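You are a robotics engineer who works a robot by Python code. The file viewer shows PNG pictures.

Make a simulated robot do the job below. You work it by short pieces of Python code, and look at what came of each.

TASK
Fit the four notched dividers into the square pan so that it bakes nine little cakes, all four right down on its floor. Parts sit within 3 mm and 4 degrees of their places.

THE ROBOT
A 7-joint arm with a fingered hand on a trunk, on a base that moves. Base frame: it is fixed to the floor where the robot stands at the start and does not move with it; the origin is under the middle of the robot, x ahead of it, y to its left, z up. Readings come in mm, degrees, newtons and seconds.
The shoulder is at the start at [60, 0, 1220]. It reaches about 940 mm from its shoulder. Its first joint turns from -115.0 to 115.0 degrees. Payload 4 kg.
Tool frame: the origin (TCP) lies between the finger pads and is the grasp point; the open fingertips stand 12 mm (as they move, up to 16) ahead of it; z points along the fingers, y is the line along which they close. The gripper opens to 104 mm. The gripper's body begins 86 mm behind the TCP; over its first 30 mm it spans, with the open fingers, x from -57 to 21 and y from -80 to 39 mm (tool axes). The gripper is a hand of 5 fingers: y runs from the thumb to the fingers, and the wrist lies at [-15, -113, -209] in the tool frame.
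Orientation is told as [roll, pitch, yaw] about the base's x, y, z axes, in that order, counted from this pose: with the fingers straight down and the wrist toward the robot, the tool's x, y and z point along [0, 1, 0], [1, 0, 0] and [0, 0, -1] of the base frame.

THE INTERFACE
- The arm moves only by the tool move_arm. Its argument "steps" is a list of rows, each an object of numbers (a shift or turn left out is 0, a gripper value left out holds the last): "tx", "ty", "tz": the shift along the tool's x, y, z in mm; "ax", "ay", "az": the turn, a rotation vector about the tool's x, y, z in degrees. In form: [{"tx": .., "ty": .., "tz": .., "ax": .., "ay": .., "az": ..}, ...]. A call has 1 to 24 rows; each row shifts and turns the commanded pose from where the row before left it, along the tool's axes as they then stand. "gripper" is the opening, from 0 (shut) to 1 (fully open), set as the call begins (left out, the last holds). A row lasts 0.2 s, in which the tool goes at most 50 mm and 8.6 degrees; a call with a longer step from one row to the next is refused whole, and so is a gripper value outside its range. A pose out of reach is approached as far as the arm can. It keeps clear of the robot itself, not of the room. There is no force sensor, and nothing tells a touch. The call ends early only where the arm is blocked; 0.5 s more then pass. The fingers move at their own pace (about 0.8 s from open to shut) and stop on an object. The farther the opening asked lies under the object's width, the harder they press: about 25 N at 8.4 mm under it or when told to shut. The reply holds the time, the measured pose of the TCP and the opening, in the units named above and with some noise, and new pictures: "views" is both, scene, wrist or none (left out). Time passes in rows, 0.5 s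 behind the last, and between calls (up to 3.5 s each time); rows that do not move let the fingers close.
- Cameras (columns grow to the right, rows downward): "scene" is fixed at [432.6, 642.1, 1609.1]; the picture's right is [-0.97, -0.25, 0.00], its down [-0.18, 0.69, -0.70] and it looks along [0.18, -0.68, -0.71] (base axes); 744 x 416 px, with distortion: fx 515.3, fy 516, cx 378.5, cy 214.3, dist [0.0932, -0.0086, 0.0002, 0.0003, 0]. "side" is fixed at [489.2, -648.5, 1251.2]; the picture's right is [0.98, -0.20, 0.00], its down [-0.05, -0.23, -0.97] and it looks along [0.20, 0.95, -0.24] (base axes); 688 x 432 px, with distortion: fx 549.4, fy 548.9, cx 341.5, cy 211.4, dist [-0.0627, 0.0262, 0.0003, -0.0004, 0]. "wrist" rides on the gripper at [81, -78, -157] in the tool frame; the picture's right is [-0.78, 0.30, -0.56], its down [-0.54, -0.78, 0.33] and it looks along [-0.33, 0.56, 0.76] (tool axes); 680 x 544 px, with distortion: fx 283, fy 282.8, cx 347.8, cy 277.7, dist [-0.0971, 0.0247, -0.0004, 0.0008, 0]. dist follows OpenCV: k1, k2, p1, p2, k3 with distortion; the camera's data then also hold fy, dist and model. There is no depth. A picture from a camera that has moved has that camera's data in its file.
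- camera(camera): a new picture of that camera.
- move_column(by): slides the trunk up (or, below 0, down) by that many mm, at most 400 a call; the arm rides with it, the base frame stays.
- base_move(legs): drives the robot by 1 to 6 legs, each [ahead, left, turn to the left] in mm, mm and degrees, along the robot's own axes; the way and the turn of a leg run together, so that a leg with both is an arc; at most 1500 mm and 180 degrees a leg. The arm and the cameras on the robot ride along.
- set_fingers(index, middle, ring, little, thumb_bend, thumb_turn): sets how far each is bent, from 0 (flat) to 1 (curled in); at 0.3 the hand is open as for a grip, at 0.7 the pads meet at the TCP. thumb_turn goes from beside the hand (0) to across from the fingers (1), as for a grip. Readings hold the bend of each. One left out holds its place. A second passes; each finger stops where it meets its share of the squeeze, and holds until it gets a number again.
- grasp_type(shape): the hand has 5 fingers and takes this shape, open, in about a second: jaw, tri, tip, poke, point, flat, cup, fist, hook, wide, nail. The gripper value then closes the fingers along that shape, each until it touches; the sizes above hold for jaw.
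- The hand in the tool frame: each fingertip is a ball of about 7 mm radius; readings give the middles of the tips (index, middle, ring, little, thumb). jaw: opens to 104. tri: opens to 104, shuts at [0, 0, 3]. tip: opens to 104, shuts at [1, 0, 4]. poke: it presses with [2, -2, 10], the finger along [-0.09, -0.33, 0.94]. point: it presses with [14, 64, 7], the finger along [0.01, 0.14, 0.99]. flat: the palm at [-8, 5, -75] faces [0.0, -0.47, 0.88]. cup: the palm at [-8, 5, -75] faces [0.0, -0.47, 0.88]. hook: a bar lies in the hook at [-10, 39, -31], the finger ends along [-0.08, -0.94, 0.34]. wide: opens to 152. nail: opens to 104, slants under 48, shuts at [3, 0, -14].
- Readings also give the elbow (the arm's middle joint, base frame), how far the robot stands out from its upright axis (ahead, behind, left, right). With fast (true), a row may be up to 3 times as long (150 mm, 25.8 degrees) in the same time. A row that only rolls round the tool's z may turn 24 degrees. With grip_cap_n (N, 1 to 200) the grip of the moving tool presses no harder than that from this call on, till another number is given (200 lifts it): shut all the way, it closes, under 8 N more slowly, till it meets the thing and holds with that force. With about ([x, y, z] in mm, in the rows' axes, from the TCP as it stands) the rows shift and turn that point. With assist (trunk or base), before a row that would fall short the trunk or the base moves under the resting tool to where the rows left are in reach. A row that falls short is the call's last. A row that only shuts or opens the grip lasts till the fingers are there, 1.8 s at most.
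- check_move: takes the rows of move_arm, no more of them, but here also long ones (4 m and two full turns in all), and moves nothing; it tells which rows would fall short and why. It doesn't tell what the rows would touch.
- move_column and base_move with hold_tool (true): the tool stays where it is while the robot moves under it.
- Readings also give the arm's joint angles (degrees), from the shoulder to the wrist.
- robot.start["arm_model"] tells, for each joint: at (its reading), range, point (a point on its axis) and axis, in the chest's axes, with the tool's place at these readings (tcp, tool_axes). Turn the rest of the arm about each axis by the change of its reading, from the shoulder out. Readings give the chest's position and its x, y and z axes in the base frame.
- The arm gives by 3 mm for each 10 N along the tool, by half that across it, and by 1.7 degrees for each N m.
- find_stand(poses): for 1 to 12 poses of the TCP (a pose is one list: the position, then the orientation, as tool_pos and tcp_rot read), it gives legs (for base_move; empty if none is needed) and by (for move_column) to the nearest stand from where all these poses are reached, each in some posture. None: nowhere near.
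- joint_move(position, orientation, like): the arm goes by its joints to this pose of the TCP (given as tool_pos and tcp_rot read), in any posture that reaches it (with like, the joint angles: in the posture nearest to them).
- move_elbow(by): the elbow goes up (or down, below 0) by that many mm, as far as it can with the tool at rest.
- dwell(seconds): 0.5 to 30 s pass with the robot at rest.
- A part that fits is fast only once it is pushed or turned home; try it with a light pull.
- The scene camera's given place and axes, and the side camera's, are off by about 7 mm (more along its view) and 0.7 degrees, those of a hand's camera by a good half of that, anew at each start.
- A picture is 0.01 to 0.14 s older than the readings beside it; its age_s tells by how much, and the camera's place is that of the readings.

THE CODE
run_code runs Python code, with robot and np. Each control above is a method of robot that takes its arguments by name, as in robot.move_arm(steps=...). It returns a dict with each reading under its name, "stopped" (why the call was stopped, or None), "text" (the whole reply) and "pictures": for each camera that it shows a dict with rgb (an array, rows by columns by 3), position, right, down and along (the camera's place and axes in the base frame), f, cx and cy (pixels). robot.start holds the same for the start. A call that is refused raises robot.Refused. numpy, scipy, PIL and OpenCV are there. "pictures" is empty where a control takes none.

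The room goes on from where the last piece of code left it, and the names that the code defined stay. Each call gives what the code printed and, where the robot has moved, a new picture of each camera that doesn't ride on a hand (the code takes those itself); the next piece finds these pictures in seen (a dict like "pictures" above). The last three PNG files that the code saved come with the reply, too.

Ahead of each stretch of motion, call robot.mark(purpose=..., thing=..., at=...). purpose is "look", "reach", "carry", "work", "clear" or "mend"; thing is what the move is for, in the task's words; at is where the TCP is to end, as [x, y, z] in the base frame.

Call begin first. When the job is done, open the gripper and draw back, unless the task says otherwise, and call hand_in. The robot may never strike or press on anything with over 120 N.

Request:
begin()

```text
The code runs in /workdir/runs/start0.
clock: 0.0
tool_pos: [480.7, 16.4, 1208.7]
tcp_rot: [0.0, 0.0, -0.1]
width: 103.9
shape: jaw
bend: [0.3, 0.3, 0.3, 0.3, 0.3, 0.97]
fingertips: [[6.6, 58.0, 3.3], [-10.9, 59.0, 4.1], [-28.0, 59.2, 0.8], [-43.3, 56.9, -19.3], [-0.1, -59.0, 1.9]]
joint angles: [-7.8, -1.6, -7.4, 117.2, -0.9, 27.4, 1.0]
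elbow: [50.4, -2.4, 1568.2]
trunk travel left (down, up): [-800.0, 190.0]
robot x, y, heading: [-1.6, 1.4, -0.1]
stands out: [556.0, 276.0, 276.0, 276.0]
chest position: [0.7, 1.3, 1220.6]
chest axes: [[1.0, 0.0, -0.0007], [0.0, 1.0, -0.0006], [0.0007, 0.0006, 1.0]]
at 0 s; pictures: scene, side
```

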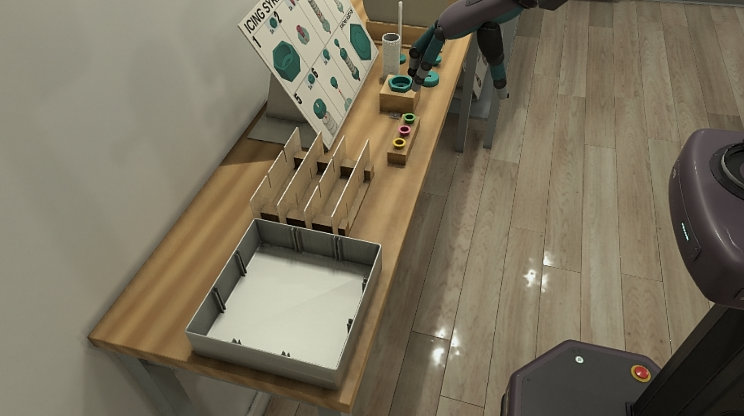

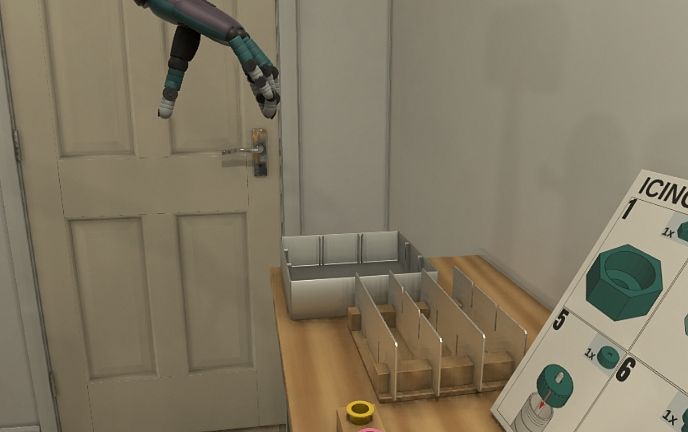

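```python
import cv2, os
from PIL import Image
print(robot.start.keys())
for k,v in robot.start.items():
    if k not in('pictures','text'): print(k,v)
P0=robot.start['pictures']
for k,p in P0.items():
    print(k,{a:b for a,b in p.items() if a!='rgb'})
def crop(p,x0,y0,x1,y1,s,name):
    im=p['rgb'] if isinstance(p,dict) else p
    im=np.ascontiguousarray(im[y0:y1,x0:x1])
    im=cv2.resize(im,None,fx=s,fy=s,interpolation=cv2.INTER_CUBIC)
    Image.fromarray(im).save(name)
crop(P0['scene'],170,110,410,400,4,'a.png')
crop(P0['side'],260,215,560,415,4,'b.png')
w=robot.camera(camera='wrist')
print(w.keys())
pw=w['pictures']['wrist']
print({a:b for a,b in pw.items() if a!='rgb'})
crop(pw,0,0,680,544,2,'c.png')
```

```text
dict_keys(['stopped', 'text', 'clock', 'tool_pos', 'tcp_rot', 'width', 'shape', 'bend', 'fingertips', 'joint angles', 'elbow', 'trunk travel left (down, up)', 'robot x, y, heading', 'stands out', 'chest position', 'chest axes', 'pictures', 'arm_model'])
stopped None
clock 0.0
tool_pos [480.7, 16.4, 1208.7]
tcp_rot [0.0, 0.0, -0.1]
width 103.9
shape jaw
bend [0.3, 0.3, 0.3, 0.3, 0.3, 0.97]
fingertips [[6.6, 58.0, 3.3], [-10.9, 59.0, 4.1], [-28.0, 59.2, 0.8], [-43.3, 56.9, -19.3], [-0.1, -59.0, 1.9]]
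joint angles [-7.8, -1.6, -7.4, 117.2, -0.9, 27.4, 1.0]
elbow [50.4, -2.4, 1568.2]
trunk travel left (down, up) [-800.0, 190.0]
robot x, y, heading [-1.6, 1.4, -0.1]
stands out [556.0, 276.0, 276.0, 276.0]
chest position [0.7, 1.3, 1220.6]
chest axes [[1.0, 0.0, -0.0007], [0.0, 1.0, -0.0006], [0.0007, 0.0006, 1.0]]
arm_model {'at': [-7.81, -1.64, -7.38, 117.24, -0.92, 27.4, 1.04], 'range': [[-112.0, 112.0], [-18.0, 155.0], [-147.0, 147.0], [2.0, 152.0], [-164.0, 164.0], [-115.0, 115.0], [-172.0, 172.0]], 'point': [[59.2, -0.7, -99.8], [59.1, -0.8, 0.2], [56.1, -1.3, 105.1], [48.9, -2.4, 350.0], [150.0, -1.4, 301.7], [364.6, 0.7, 199.0], [406.8, 0.7, 143.1]], 'axis': [[0.0007, 0.0006, -1.0], [-0.1359, 0.9907, 0.0005], [-0.0291, -0.0045, 0.9996], [-0.0076, 1.0, 0.0043], [0.9021, 0.0087, -0.4315], [-0.0146, 0.9998, -0.0102], [0.6024, 0.0006, -0.7982]], 'slides': [False, False, False, False, False, False, False], 'tcp': [478.3, 15.8, -10.2], 'tool_axes': [[-0.0001, 1.0, 0.0007], [1.0, 0.0001, 0.0007], [0.0007, 0.0007, -1.0]]}
scene {'position': array([ 432.6,  642.1, 1609.1]), 'right': array([-0.9683, -0.2498,  0.    ]), 'down': array([-0.1781,  0.6902, -0.7013]), 'along': array([ 0.1752, -0.6791, -0.7128]), 'f': 515.3, 'cx': 378.5, 'cy': 214.3, 'fy': 516.0, 'dist': array([ 0.0932, -0.0086,  0.0002,  0.0003,  0.    ]), 'model': 'radial', 'age_s': 0.035}
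wrist {'position': array([ 403.2,   99.2, 1365.7]), 'right': array([ 0.2967, -0.7749,  0.5581]), 'down': array([-0.7771, -0.5356, -0.3306]), 'along': array([ 0.5551, -0.3356, -0.7611]), 'f': 283.0, 'cx': 347.8, 'cy': 277.7, 'fy': 282.8, 'dist': array([-0.0971,  0.0247, -0.0004,  0.0008,  0.    ]), 'model': 'radial', 'age_s': 0.053}
side {'position': array([ 489.2, -648.5, 1251.2]), 'right': array([ 0.9795, -0.2012,  0.    ]), 'down': array([-0.0478, -0.2326, -0.9714]), 'along': array([ 0.1955,  0.9515, -0.2374]), 'f': 549.4, 'cx': 341.5, 'cy': 211.4, 'fy': 548.9, 'dist': array([-0.0627,  0.0262,  0.0003, -0.0004,  0.    ]), 'model': 'radial', 'age_s': 0.03}
dict_keys(['stopped', 'text', 'taken', 'pictures'])
{'position': array([ 403.2,   99.2, 1365.7]), 'right': array([ 0.2967, -0.7749,  0.5581]), 'down': array([-0.7771, -0.5356, -0.3306]), 'along': array([ 0.5551, -0.3356, -0.7611]), 'f': 283.0, 'cx': 347.8, 'cy': 277.7, 'fy': 282.8, 'dist': array([-0.0971,  0.0247, -0.0004,  0.0008,  0.    ]), 'model': 'radial', 'age_s': 0.053}
at 0 s; pictures: a.png, b.png, c.png
```

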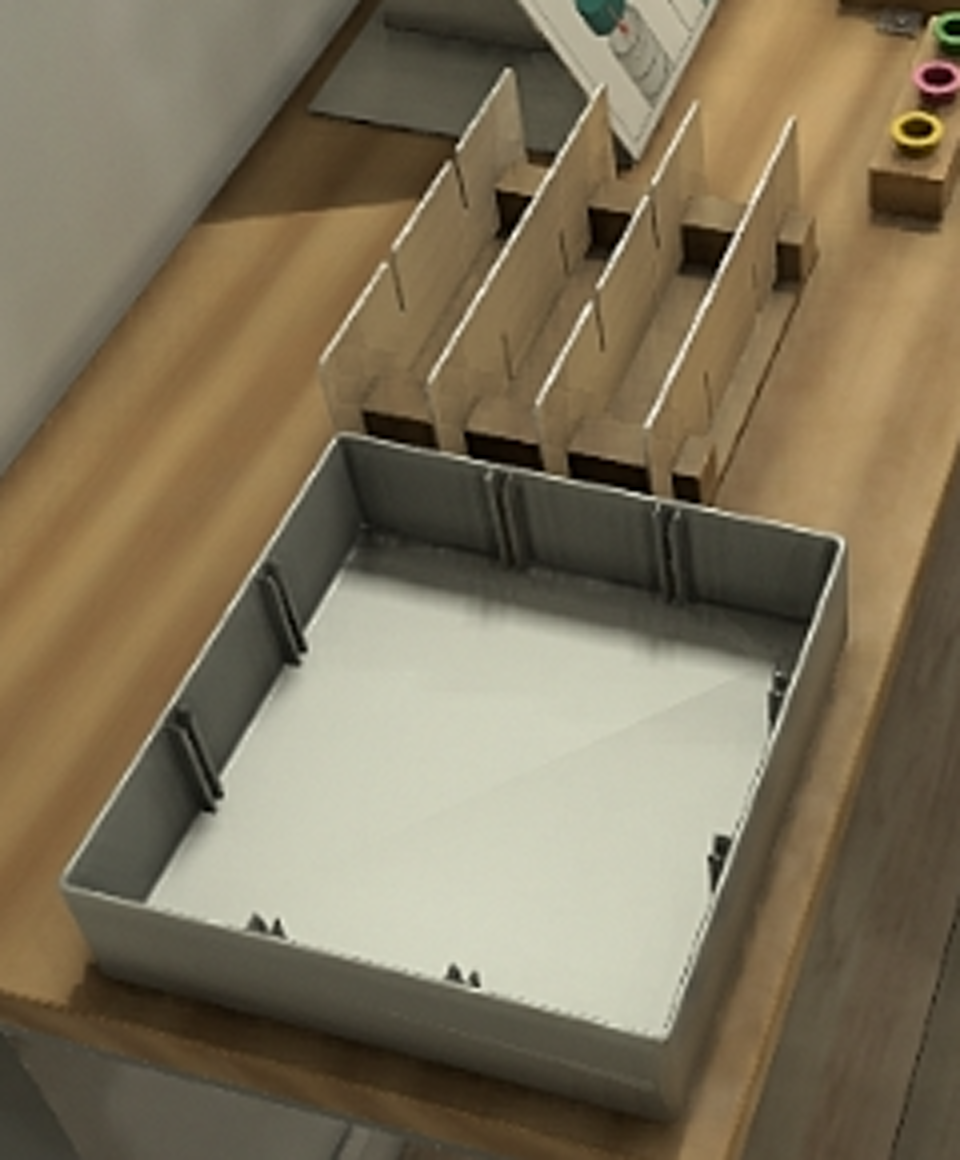

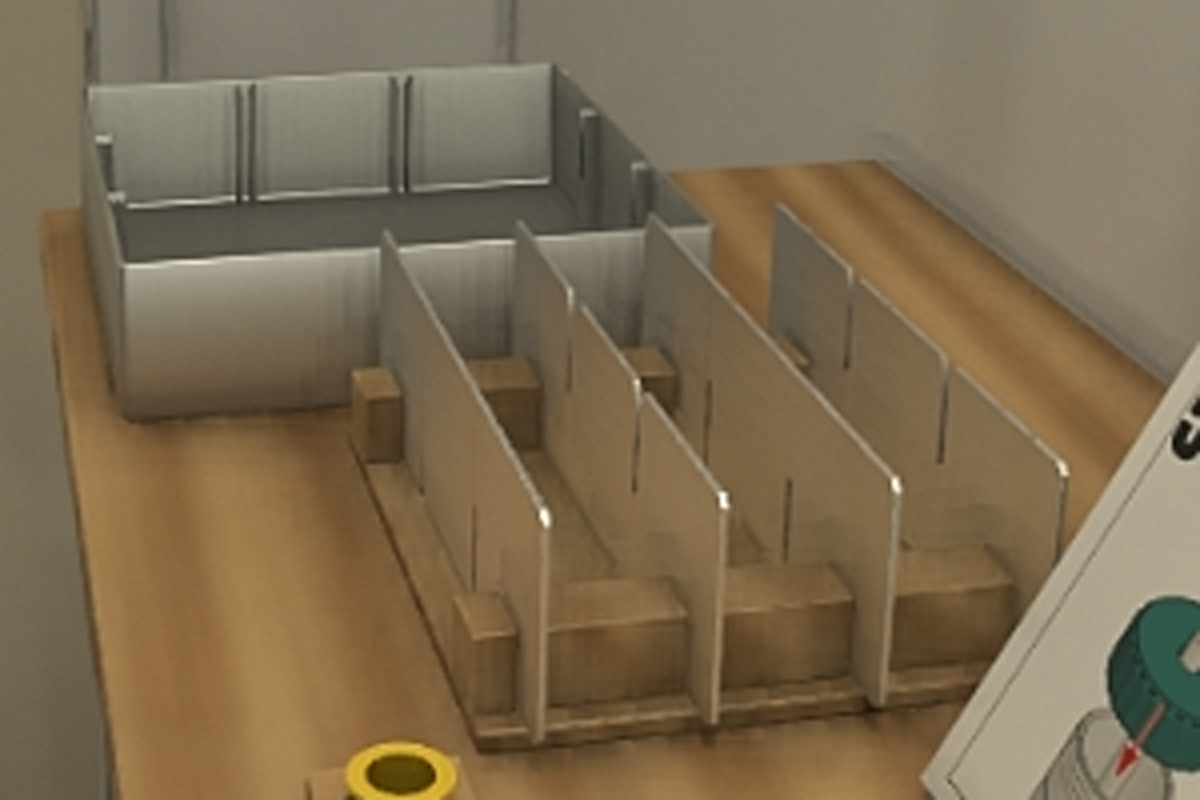

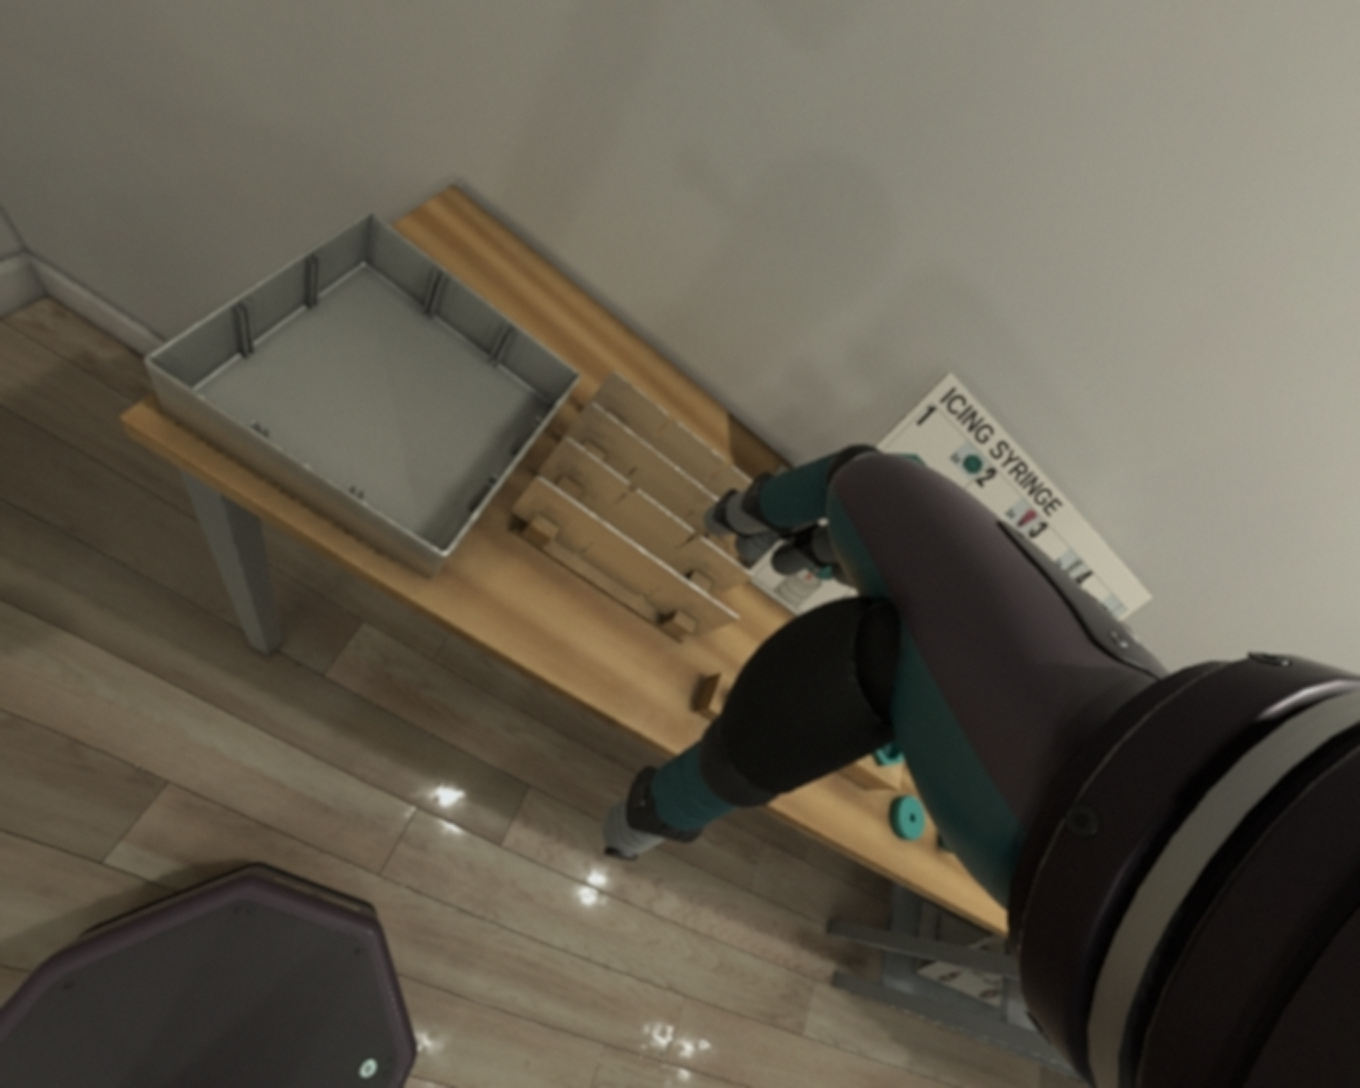

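```python
def avgpic(cam,n=8):
    ps=[robot.camera(camera=cam)['pictures'][cam] for i in range(n)]
    p=dict(ps[0]); p['rgbf']=np.mean([q['rgb'].astype(float) for q in ps],0); p['rgb']=np.clip(p['rgbf']+.5,0,255).astype(np.uint8)
    for k in('position','right','down','along'): p[k]=np.mean([q[k] for q in ps],0)
    p['all']=ps
    return p
A0={c:avgpic(c) for c in('scene','side','wrist')}
print([q['position'] for q in A0['wrist']['all']])
print([q['along'] for q in A0['wrist']['all']])
def gcrop(p,x0,y0,x1,y1,s,name,pts=None,lines=None,step=10,gain=1.0):
    im=p['rgb'] if isinstance(p,dict) else p
    im=np.clip(im[y0:y1,x0:x1].astype(float)*gain,0,255).astype(np.uint8)
    im=cv2.resize(im,None,fx=s,fy=s,interpolation=cv2.INTER_CUBIC)
    f=lambda u,v:(int(round((u-x0+.5)*s-.5)),int(round((v-y0+.5)*s-.5)))
    if step:
        for u in range((x0//step+1)*step,x1,step):
            a=f(u,y0); cv2.line(im,(a[0],0),(a[0],8),(255,255,0),1); cv2.putText(im,str(u),(a[0]-12,20),0,.38,(255,255,0),1)
        for v in range((y0//step+1)*step,y1,step):
            a=f(x0,v); cv2.line(im,(0,a[1]),(8,a[1]),(255,255,0),1); cv2.putText(im,str(v),(10,a[1]+4),0,.38,(255,255,0),1)
    if lines is not None:
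        for L in lines:
            for a,b in zip(L[:-1],L[1:]): cv2.line(im,f(*a),f(*b),(255,0,0),1,cv2.LINE_AA)
    if pts is not None:
        for q in pts: cv2.circle(im,f(*q),3,(0,255,255),1,cv2.LINE_AA)
    if name: Image.fromarray(im).save(name)
    return im
gcrop(A0['scene'],235,115,395,275,7,'a.png')
gcrop(A0['side'],270,220,540,410,5,'b.png')
gcrop(A0['wrist'],60,90,390,340,4,'c.png',gain=1.3)
```

```text
[array([ 403.2,   99.2, 1365.7]), array([ 403.2,   99.2, 1365.7]), array([ 403.2,   99.2, 1365.7]), array([ 403.2,   99.2, 1365.7]), array([ 403.2,   99.2, 1365.7]), array([ 403.2,   99.2, 1365.7]), array([ 403.2,   99.2, 1365.7]), array([ 403.2,   99.2, 1365.7])]
[array([ 0.5551, -0.3356, -0.7611]), array([ 0.5551, -0.3356, -0.7611]), array([ 0.5551, -0.3356, -0.7611]), array([ 0.5551, -0.3356, -0.7611]), array([ 0.5551, -0.3356, -0.7611]), array([ 0.5551, -0.3356, -0.7611]), array([ 0.5551, -0.3356, -0.7611]), array([ 0.5551, -0.3356, -0.7611])]
at 0 s; pictures: a.png, b.png, c.png
```

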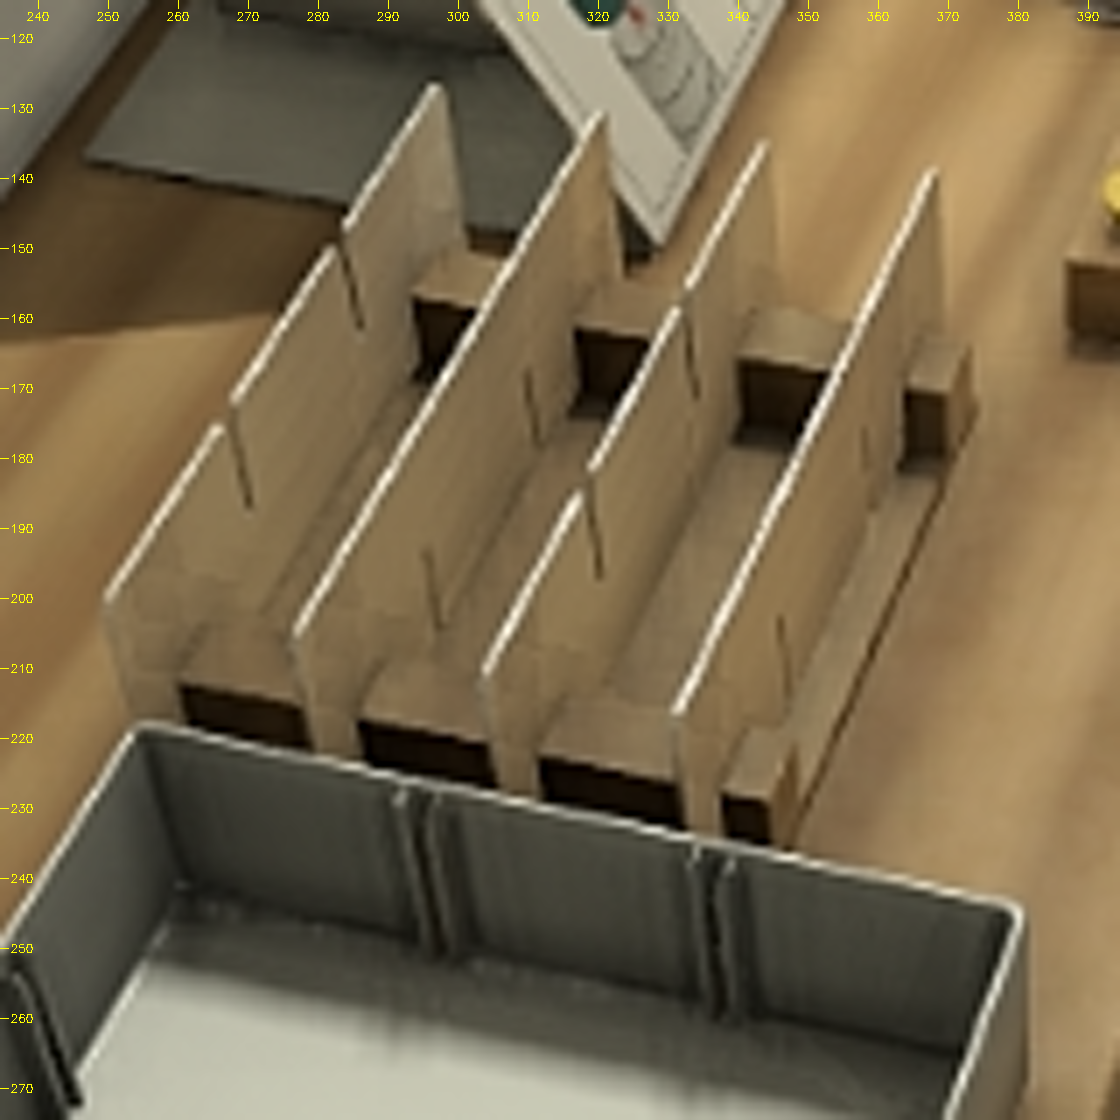

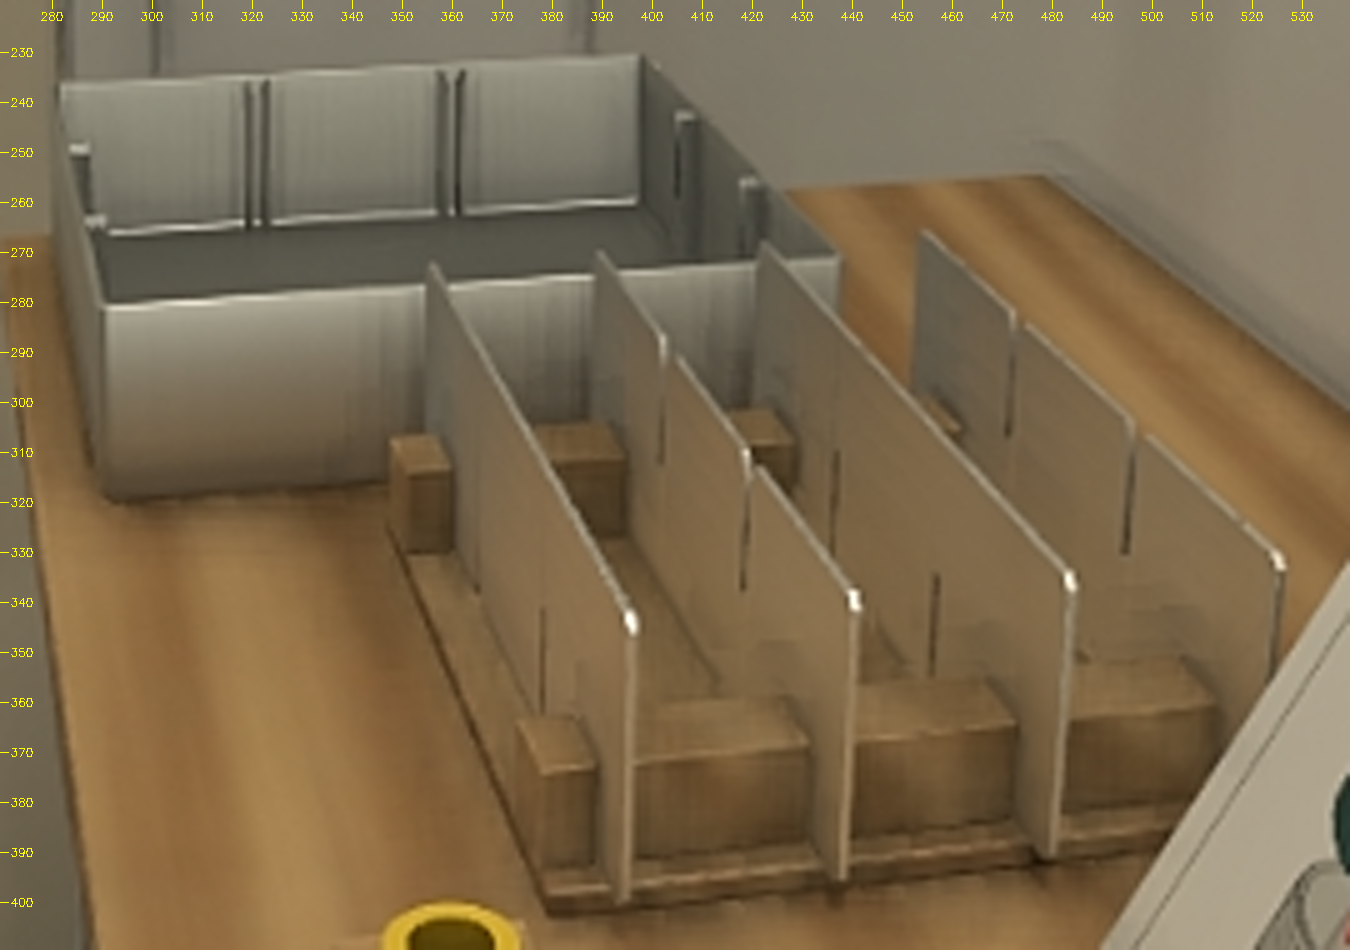

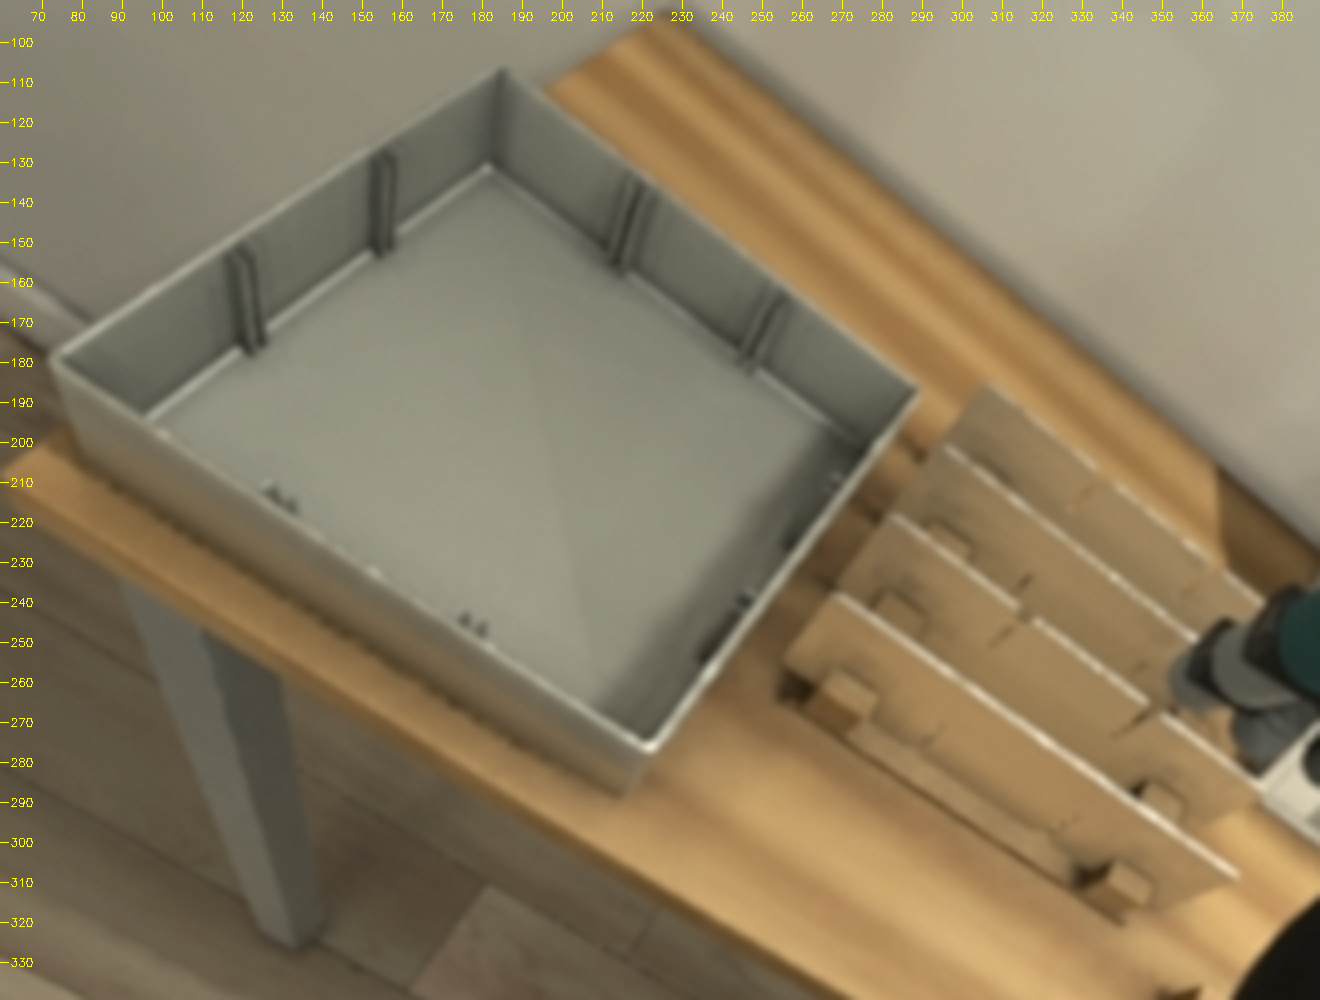

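```python
from scipy.spatial.transform import Rotation as Rot
from scipy.optimize import least_squares
np.set_printoptions(precision=2,suppress=True,linewidth=160)
def camRt(p):
    R=np.array([p['right'],p['down'],p['along']],float).T
    U,_,Vt=np.linalg.svd(R); return U@Vt,np.array(p['position'],float)
def proj(p,X,d=None):
    R,t=camRt(p)
    if d is not None:
        t=t+R@d[:3]; R=R@Rot.from_rotvec(np.radians(d[3:6])).as_matrix()
    X=np.atleast_2d(X); c=(X-t)@R
    x=c[:,0]/c[:,2]; y=c[:,1]/c[:,2]; k1,k2,p1,p2,k3=p['dist']; r2=x*x+y*y
    g=1+k1*r2+k2*r2**2+k3*r2**3
    xd=x*g+2*p1*x*y+p2*(r2+2*x*x); yd=y*g+p1*(r2+2*y*y)+2*p2*x*y
    return np.stack([p['f']*xd+p['cx'],p['fy']*yd+p['cy']],1)
def ray(p,uv,d=None):
    R,t=camRt(p)
    if d is not None:
        t=t+R@d[:3]; R=R@Rot.from_rotvec(np.radians(d[3:6])).as_matrix()
    K=np.array([[p['f'],0,p['cx']],[0,p['fy'],p['cy']],[0,0,1]])
    n=cv2.undistortPointsIter(np.array(uv,float).reshape(-1,1,2),K,np.array(p['dist'],float),None,None,(3,100,1e-10)).reshape(-1,2)
    v=np.c_[n,np.ones(len(n))]@R.T
    return t,v/np.linalg.norm(v,axis=1)[:,None]
def onz(p,uv,z,d=None):
    t,v=ray(p,uv,d); return t+v*((z-t[2])/v[:,2])[:,None]
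def un(X,Y,x0,y0,s): return (x0+(X+.5)/s-.5,y0+(Y+.5)/s-.5)
sc=lambda X,Y:un(X,Y,235,115,7); si=lambda X,Y:un(X,Y,270,220,5); wr=lambda X,Y:un(X,Y,60,90,4)
obs={'scene':{'4m':sc(436,87),'3m':sc(601,115),'2m':sc(764,145),'1m':sc(934,172),'4p':sc(108,598),'3p':sc(297,634),'2p':sc(486,672),'1p':sc(678,712),
 'Ppm':sc(138,727),'Pmm':sc(1018,910),'Ppp':un(65,885,170,110,4),'Pmp':un(668,1043,170,110,4)},
 'side':{'1p':si(432,264),'2p':si(600,253),'3p':si(764,242),'4p':si(924,231),'1m':si(631,620),'2m':si(854,597),'3m':si(1070,577),'4m':si(1279,558),
 'Pmp':si(60,86),'Ppp':si(641,55),'Pmm':si(105,306),'Ppm':si(838,257)},
 'wrist':{'Pmp':wr(54,358),'Ppp':wr(504,68),'Ppm':wr(918,391),'Pmm':wr(650,748),'1p':wr(838,594),'2p':wr(894,516),'3p':wr(946,447),'4p':wr(990,384),'1m':wr(1238,877)}}
names=list(obs['scene'])
X0={}
for n in names:
    cs=[c for c in obs if n in obs[c]]
    r=least_squares(lambda X:np.concatenate([proj(A0[c],X)[0]-obs[c][n] for c in cs]),[600,100,950.])
    X0[n]=r.x; print(n,r.x,r.fun)
cams=['scene','side','wrist']
sig={'scene':np.array([4,4,7,.4,.4,.4]),'side':np.array([4,4,7,.4,.4,.4]),'wrist':np.array([2.5,2.5,3,.25,.25,.25])}
def res(v):
    out=[]
    for i,c in enumerate(cams):
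        d=v[6*i:6*i+6]; out.append(d/sig[c])
        for j,n in enumerate(names):
            if n in obs[c]: out.append((proj(A0[c],v[18+3*j:21+3*j],d)[0]-obs[c][n])/.4)
    Z=v[18:].reshape(-1,3)[:,2]
    out.append((Z[:8]-Z[:8].mean())/.2); out.append((Z[8:]-Z[8:].mean())/.2)
    return np.concatenate(out)
r=least_squares(res,np.r_[np.zeros(18),np.concatenate([X0[n] for n in names])])
DC={c:r.x[6*i:6*i+6] for i,c in enumerate(cams)}; print(DC, r.cost)
XB={n:r.x[18+3*j:21+3*j] for j,n in enumerate(names)}
for n in names: print(n,XB[n])
for i in '1234': v=XB[i+'p']-XB[i+'m']; print(i,np.linalg.norm(v),np.degrees(np.arctan2(-v[0],v[1])),(XB[i+'p']+XB[i+'m'])/2)
for a,b in(('Pmm','Pmp'),('Ppm','Ppp'),('Pmm','Ppm'),('Pmp','Ppp')): v=XB[b]-XB[a]; print(np.linalg.norm(v),np.degrees(np.arctan2(v[1],v[0])))
```

```text
4m [ 801.33 -148.44  981.39] [ 2.92  2.77  1.78 -1.38]
3m [ 751.07 -148.4   981.92] [ 2.94  2.41  1.73 -1.17]
2m [ 701.6  -147.59  981.92] [ 3.11  2.17  1.78 -1.02]
1m [ 654.11 -140.33  978.84] [ 0.87  5.46  1.56 -1.74  2.94  2.42]
4p [808.8   71.84 981.46] [ 0.88  2.54  0.46 -1.02  2.01  0.02]
3p [758.92  72.7  981.67] [ 0.7   2.72  0.39 -1.2   2.11  0.36]
2p [709.42  74.69 981.71] [ 0.5   3.19  0.33 -1.52  2.42  0.75]
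1p [660.08  76.52 981.81] [ 0.32  3.38  0.48 -1.85  2.34  1.2 ]
Ppm [792.33  97.06 965.55] [ 1.01  2.32  0.51 -0.96  1.84 -0.09]
Pmm [569.21 102.95 966.33] [-0.04  2.8   0.83 -2.01  1.61  1.76]
Ppp [798.05 318.91 964.42] [ 0.08 -0.77  0.14  1.1  -0.75 -0.7 ]
Pmp [575.76 324.9  964.36] [-2.21 -1.58 -0.41  0.69 -1.55  1.23]
{'scene': array([-4.92,  4.21,  9.77, -0.78,  0.19,  0.66]), 'side': array([ 3.67, -0.41,  3.8 , -0.59, -0.18,  0.15]), 'wrist': array([ 0.9 ,  2.42, -4.35, -0.22, -0.31, -0.22])} 24.24199864029515
4m [ 804.17 -141.95  970.15]
3m [ 754.27 -140.38  970.19]
2m [ 704.8  -138.3   970.14]
1m [ 654.74 -137.92  970.14]
4p [810.28  74.97 970.2 ]
3p [760.47  75.96 970.22]
2p [710.9   78.03 970.2 ]
1p [661.36  79.89 970.19]
Ppm [794.02 100.55 953.76]
Pmm [569.81 106.81 953.73]
Ppp [799.97 324.32 953.72]
Pmp [576.25 332.78 953.6 ]
1 217.91051196071336 -1.7409210232153478 [658.05 -29.02 970.17]
2 216.41931485308348 -1.613617388100289 [707.85 -30.14 970.17]
3 216.43606257402132 -1.6409973467426784 [757.37 -32.21 970.2 ]
4 216.99660349705297 -1.6133321138736385 [807.22 -33.49 970.18]
226.05223847221507 88.36740828200162
223.8515491934645 88.47785308420663
224.3028202356841 -1.600044780253309
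223.88091753150286 -2.1632905757790764
at 0 s; pictures: none, as the robot has not moved
```

```python
A1={c:avgpic(c,24) for c in('scene','side','wrist')}
gcrop(A1['scene'],175,210,395,400,6,'a.png',gain=1.15)
gcrop(A1['side'],275,222,445,325,8,'b.png',gain=1.2)
i1=gcrop(A1['side'],130,0,300,130,5,None,gain=1.4,pts=proj(A1['side'],np.array(robot.start['tool_pos'])+np.array(robot.start['fingertips'])@np.array([[0,1,0],[1,0,0],[0,0,-1]]),DC['side']))
i2=gcrop(A1['scene'],395,0,535,130,5,None,gain=1.4,pts=proj(A1['scene'],np.array(robot.start['tool_pos'])+np.array(robot.start['fingertips'])@np.array([[0,1,0],[1,0,0],[0,0,-1]]),DC['scene']))
Image.fromarray(np.hstack([i1,i2])).save('c.png')
```

```text
at 0 s; pictures: a.png, b.png, c.png
```

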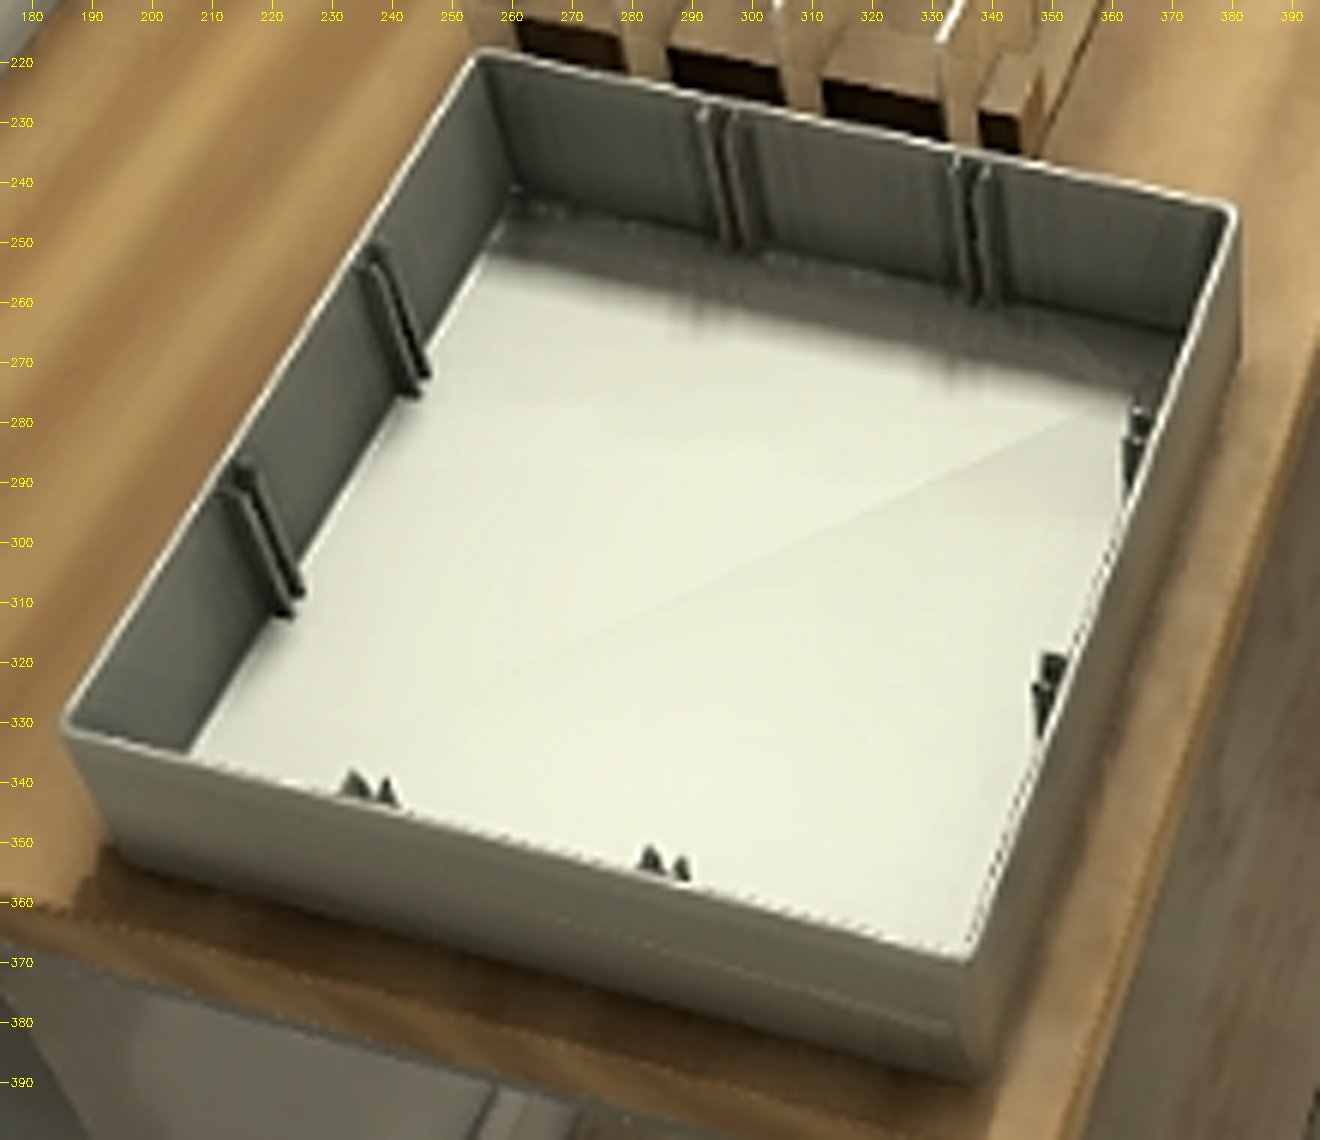

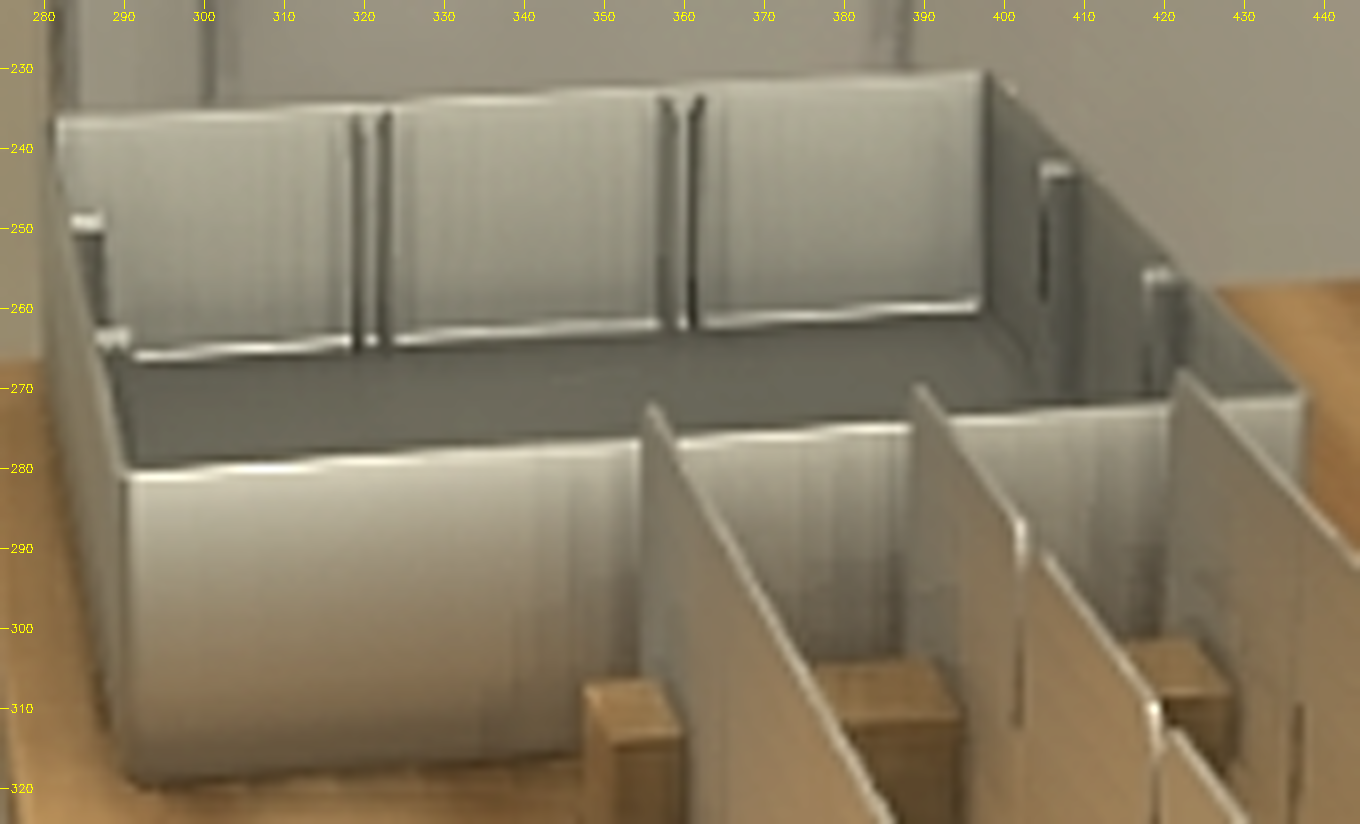

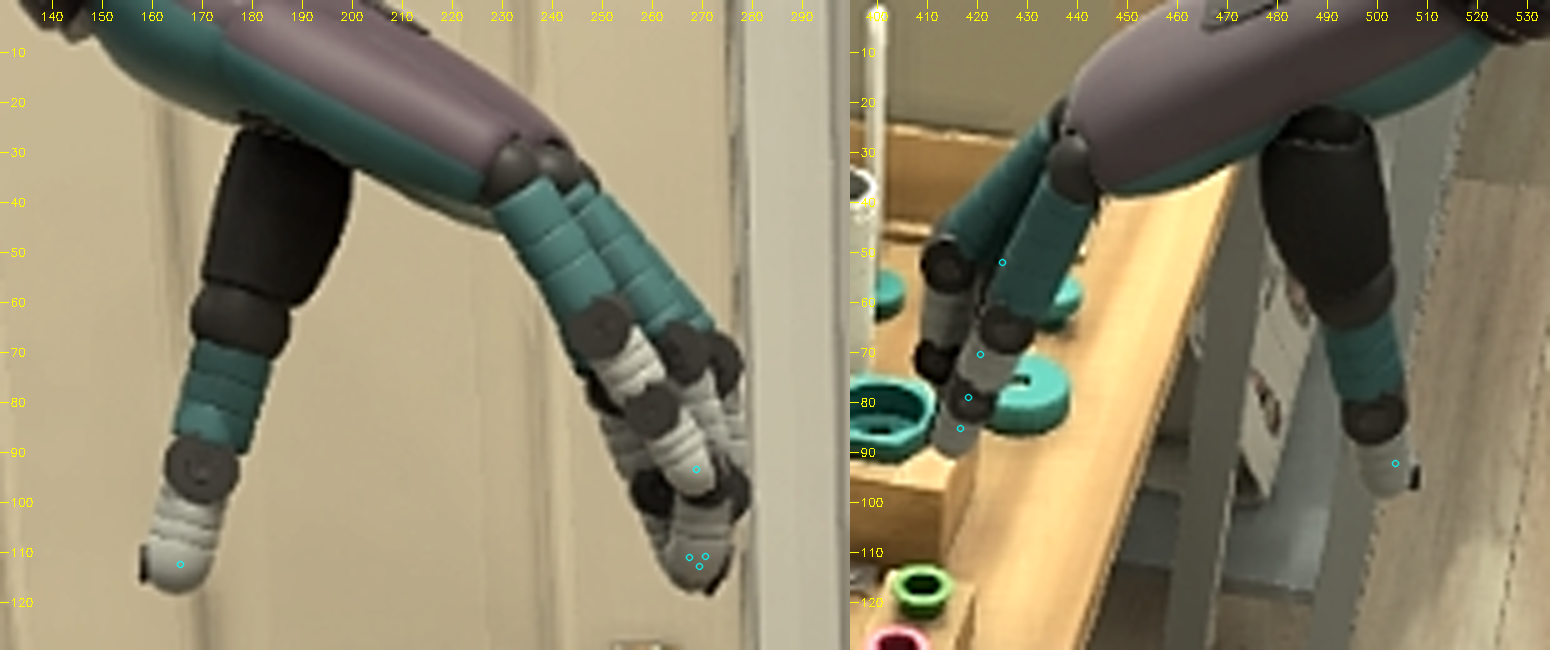

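```python
R0=np.array([[0,1,0],[1,0,0],[0,0,-1.]]).T
def rpy2R(r): return Rot.from_euler('xyz',r,degrees=True).as_matrix()@R0
def R2rpy(R): return Rot.from_matrix(R@R0.T).as_euler('xyz',degrees=True)
LOG=[]
CMD={'p':np.array(robot.start['tool_pos'],float),'R':rpy2R(robot.start['tcp_rot'])}
def mkrows(poses,p=None,R=None):
    p=CMD['p'].copy() if p is None else p; R=CMD['R'].copy() if R is None else R; rows=[]
    for q,Q in poses:
        t=R.T@(q-p); a=np.degrees(Rot.from_matrix(R.T@Q).as_rotvec())
        rows.append(dict(tx=float(t[0]),ty=float(t[1]),tz=float(t[2]),ax=float(a[0]),ay=float(a[1]),az=float(a[2]))); p,R=q,Q
    return rows
def path(wps,v=35.,w=7.,rnd=0.3,nmin=1):
    # wps: list of (pos,R); rounded polyline from the commanded pose, eased at both ends
    P=[CMD['p']]+[np.array(a,float) for a,b in wps]; Rs=[CMD['R']]+[b for a,b in wps]
    Q=np.array([np.r_[p/v,np.degrees(Rot.from_matrix(R@Rs[0].T).as_rotvec())/w] for p,R in zip(P,Rs)])
    pts=[Q[0]]
    for i in range(1,len(Q)-1):
        la=np.linalg.norm(Q[i]-Q[i-1]); lb=np.linalg.norm(Q[i+1]-Q[i]); l=min(rnd*la,rnd*lb)
        a=Q[i]+(Q[i-1]-Q[i])*l/la; b=Q[i]+(Q[i+1]-Q[i])*l/lb
        for t in np.linspace(0,1,12): pts.append((1-t)**2*a+2*t*(1-t)*Q[i]+t*t*b)
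    pts.append(Q[-1]); pts=np.array(pts); d=np.diff(pts,axis=0)
    s=np.r_[0,np.cumsum(np.maximum(np.linalg.norm(d[:,:3],axis=1),np.linalg.norm(d[:,3:],axis=1))+1e-9)]
    n=nmin
    while True:
        prof=np.minimum(1,np.minimum(np.arange(1,n+1),np.arange(n,0,-1))/2.5)
        if prof.sum()>=s[-1]: break
        n+=1
    ss=np.cumsum(prof)/prof.sum()*s[-1]
    out=[]
    for x in ss:
        q=np.array([np.interp(x,s,pts[:,k]) for k in range(6)])
        out.append((q[:3]*v,Rot.from_rotvec(np.radians(q[3:]*w)).as_matrix()@Rs[0]))
    return out
def show(r):
    print({k:r.get(k) for k in('stopped','clock','tool_pos','tcp_rot','width','bend','fingertips','joint angles','chest position')})
    print(' cmd',CMD['p'],R2rpy(CMD['R']))
def run(poses,**kw):
    global LAST
    assert len(poses)<=24,len(poses)
    r=robot.move_arm(steps=mkrows(poses),**kw)
    CMD['p'],CMD['R']=poses[-1][0].copy(),poses[-1][1].copy()
    LAST=r; LOG.append((dict(CMD),{k:v for k,v in r.items() if k!='pictures'})); show(r)
    return r
Ra=rpy2R([0,0,-1.6])
ps=path([([707.8,-30,1008],Ra)],v=40)
print(len(ps)); print(robot.check_move(steps=mkrows(ps))['text'])
for tgt in ([807,-33,958,0,0,-1.6],[721,215,940,0,0,-1.6],[685,253,940,0,0,88.4],[685,180,940,0,0,88.4],[685,180,940,0,0,-91.6]):
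    print(tgt,robot.check_move(steps=mkrows([(np.array(tgt[:3],float),rpy2R(tgt[3:]))]))['text'])
robot.mark(purpose='reach',thing='first notch-up divider',at=[707.8,-30,958])
r=run(ps,gripper=0.33)
print(r['text'])
B={c:avgpic(c,12) for c in cams}; B['r']=r
print({a:b for a,b in B['wrist'].items() if a in('position','right','down','along')})
gcrop(B['wrist'],0,0,680,544,2,'c.png',gain=1.2,step=50,pts=proj(B['wrist'],np.array([XB[n] for n in names]),DC['wrist']))
```

```text
10
every row is in reach
fingertips at the last pose, as now bent (base frame): [[764.0, -25.0, 1006.0], [765.0, -42.0, 1005.0], [764.0, -59.0, 1009.0], [762.0, -74.0, 1028.0], [647.0, -28.0, 1007.0]]
[807, -33, 958, 0, 0, -1.6] every row is in reach
fingertips at the last pose, as now bent (base frame): [[864.0, -28.0, 956.0], [864.0, -45.0, 955.0], [864.0, -62.0, 959.0], [861.0, -77.0, 978.0], [747.0, -31.0, 957.0]]
[721, 215, 940, 0, 0, -1.6] every row is in reach
fingertips at the last pose, as now bent (base frame): [[777.0, 220.0, 938.0], [778.0, 203.0, 937.0], [777.0, 186.0, 941.0], [775.0, 171.0, 960.0], [660.0, 217.0, 939.0]]
[685, 253, 940, 0, 0, 88.4] every row is in reach
fingertips at the last pose, as now bent (base frame): [[679.0, 312.0, 938.0], [696.0, 312.0, 937.0], [713.0, 312.0, 941.0], [727.0, 310.0, 960.0], [681.0, 195.0, 939.0]]
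[685, 180, 940, 0, 0, 88.4] every row is in reach
fingertips at the last pose, as now bent (base frame): [[679.0, 239.0, 938.0], [696.0, 239.0, 937.0], [713.0, 239.0, 941.0], [728.0, 237.0, 960.0], [682.0, 122.0, 939.0]]
[685, 180, 940, 0, 0, -91.6] every row is in reach
fingertips at the last pose, as now bent (base frame): [[688.0, 123.0, 938.0], [671.0, 122.0, 937.0], [654.0, 122.0, 941.0], [639.0, 125.0, 960.0], [685.0, 240.0, 939.0]]
{'stopped': None, 'clock': 3.4, 'tool_pos': [708.4, -28.5, 1010.1], 'tcp_rot': [0.2, 0.1, -1.3], 'width': 34.3, 'bend': [0.57, 0.56, 0.57, 0.57, 0.57, 1.0], 'fingertips': [[5.1, 24.3, 4.2], [-10.7, 24.1, 3.7], [-27.1, 24.8, 0.1], [-41.2, 26.9, -11.9], [0.3, -25.2, 2.7]], 'joint angles': [4.2, 49.7, -0.6, 80.7, 11.0, 12.9, -12.9], 'chest position': [2.3, 0.3, 1219.1]}
 cmd [ 707.8  -30.  1008. ] [ 0.   0.  -1.6]
clock: 3.4
tool_pos: [708.4, -28.5, 1010.1]
tcp_rot: [0.2, 0.1, -1.3]
width: 34.3
shape: jaw
bend: [0.57, 0.56, 0.57, 0.57, 0.57, 1.0]
fingertips: [[5.1, 24.3, 4.2], [-10.7, 24.1, 3.7], [-27.1, 24.8, 0.1], [-41.2, 26.9, -11.9], [0.3, -25.2, 2.7]]
joint angles: [4.2, 49.7, -0.6, 80.7, 11.0, 12.9, -12.9]
elbow: [326.7, -18.7, 1446.9]
joints allow a turn about the tool's z of: [120.0, -100.0]
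trunk travel left (down, up): [-800.0, 190.0]
robot x, y, heading: [-1.6, 1.4, -0.1]
stands out: [769.0, 276.0, 276.0, 276.0]
chest position: [2.3, 0.3, 1219.1]
chest axes: [[1.0, 0.0, -0.002], [0.0, 1.0, -0.0005], [0.002, 0.0005, 1.0]]
{'position': array([ 632.9,   53.5, 1165.4]), 'right': array([ 0.28, -0.78,  0.55]), 'down': array([-0.79, -0.52, -0.33]), 'along': array([ 0.55, -0.35, -0.76])}
at 3 s; pictures: scene, side, c.png
```

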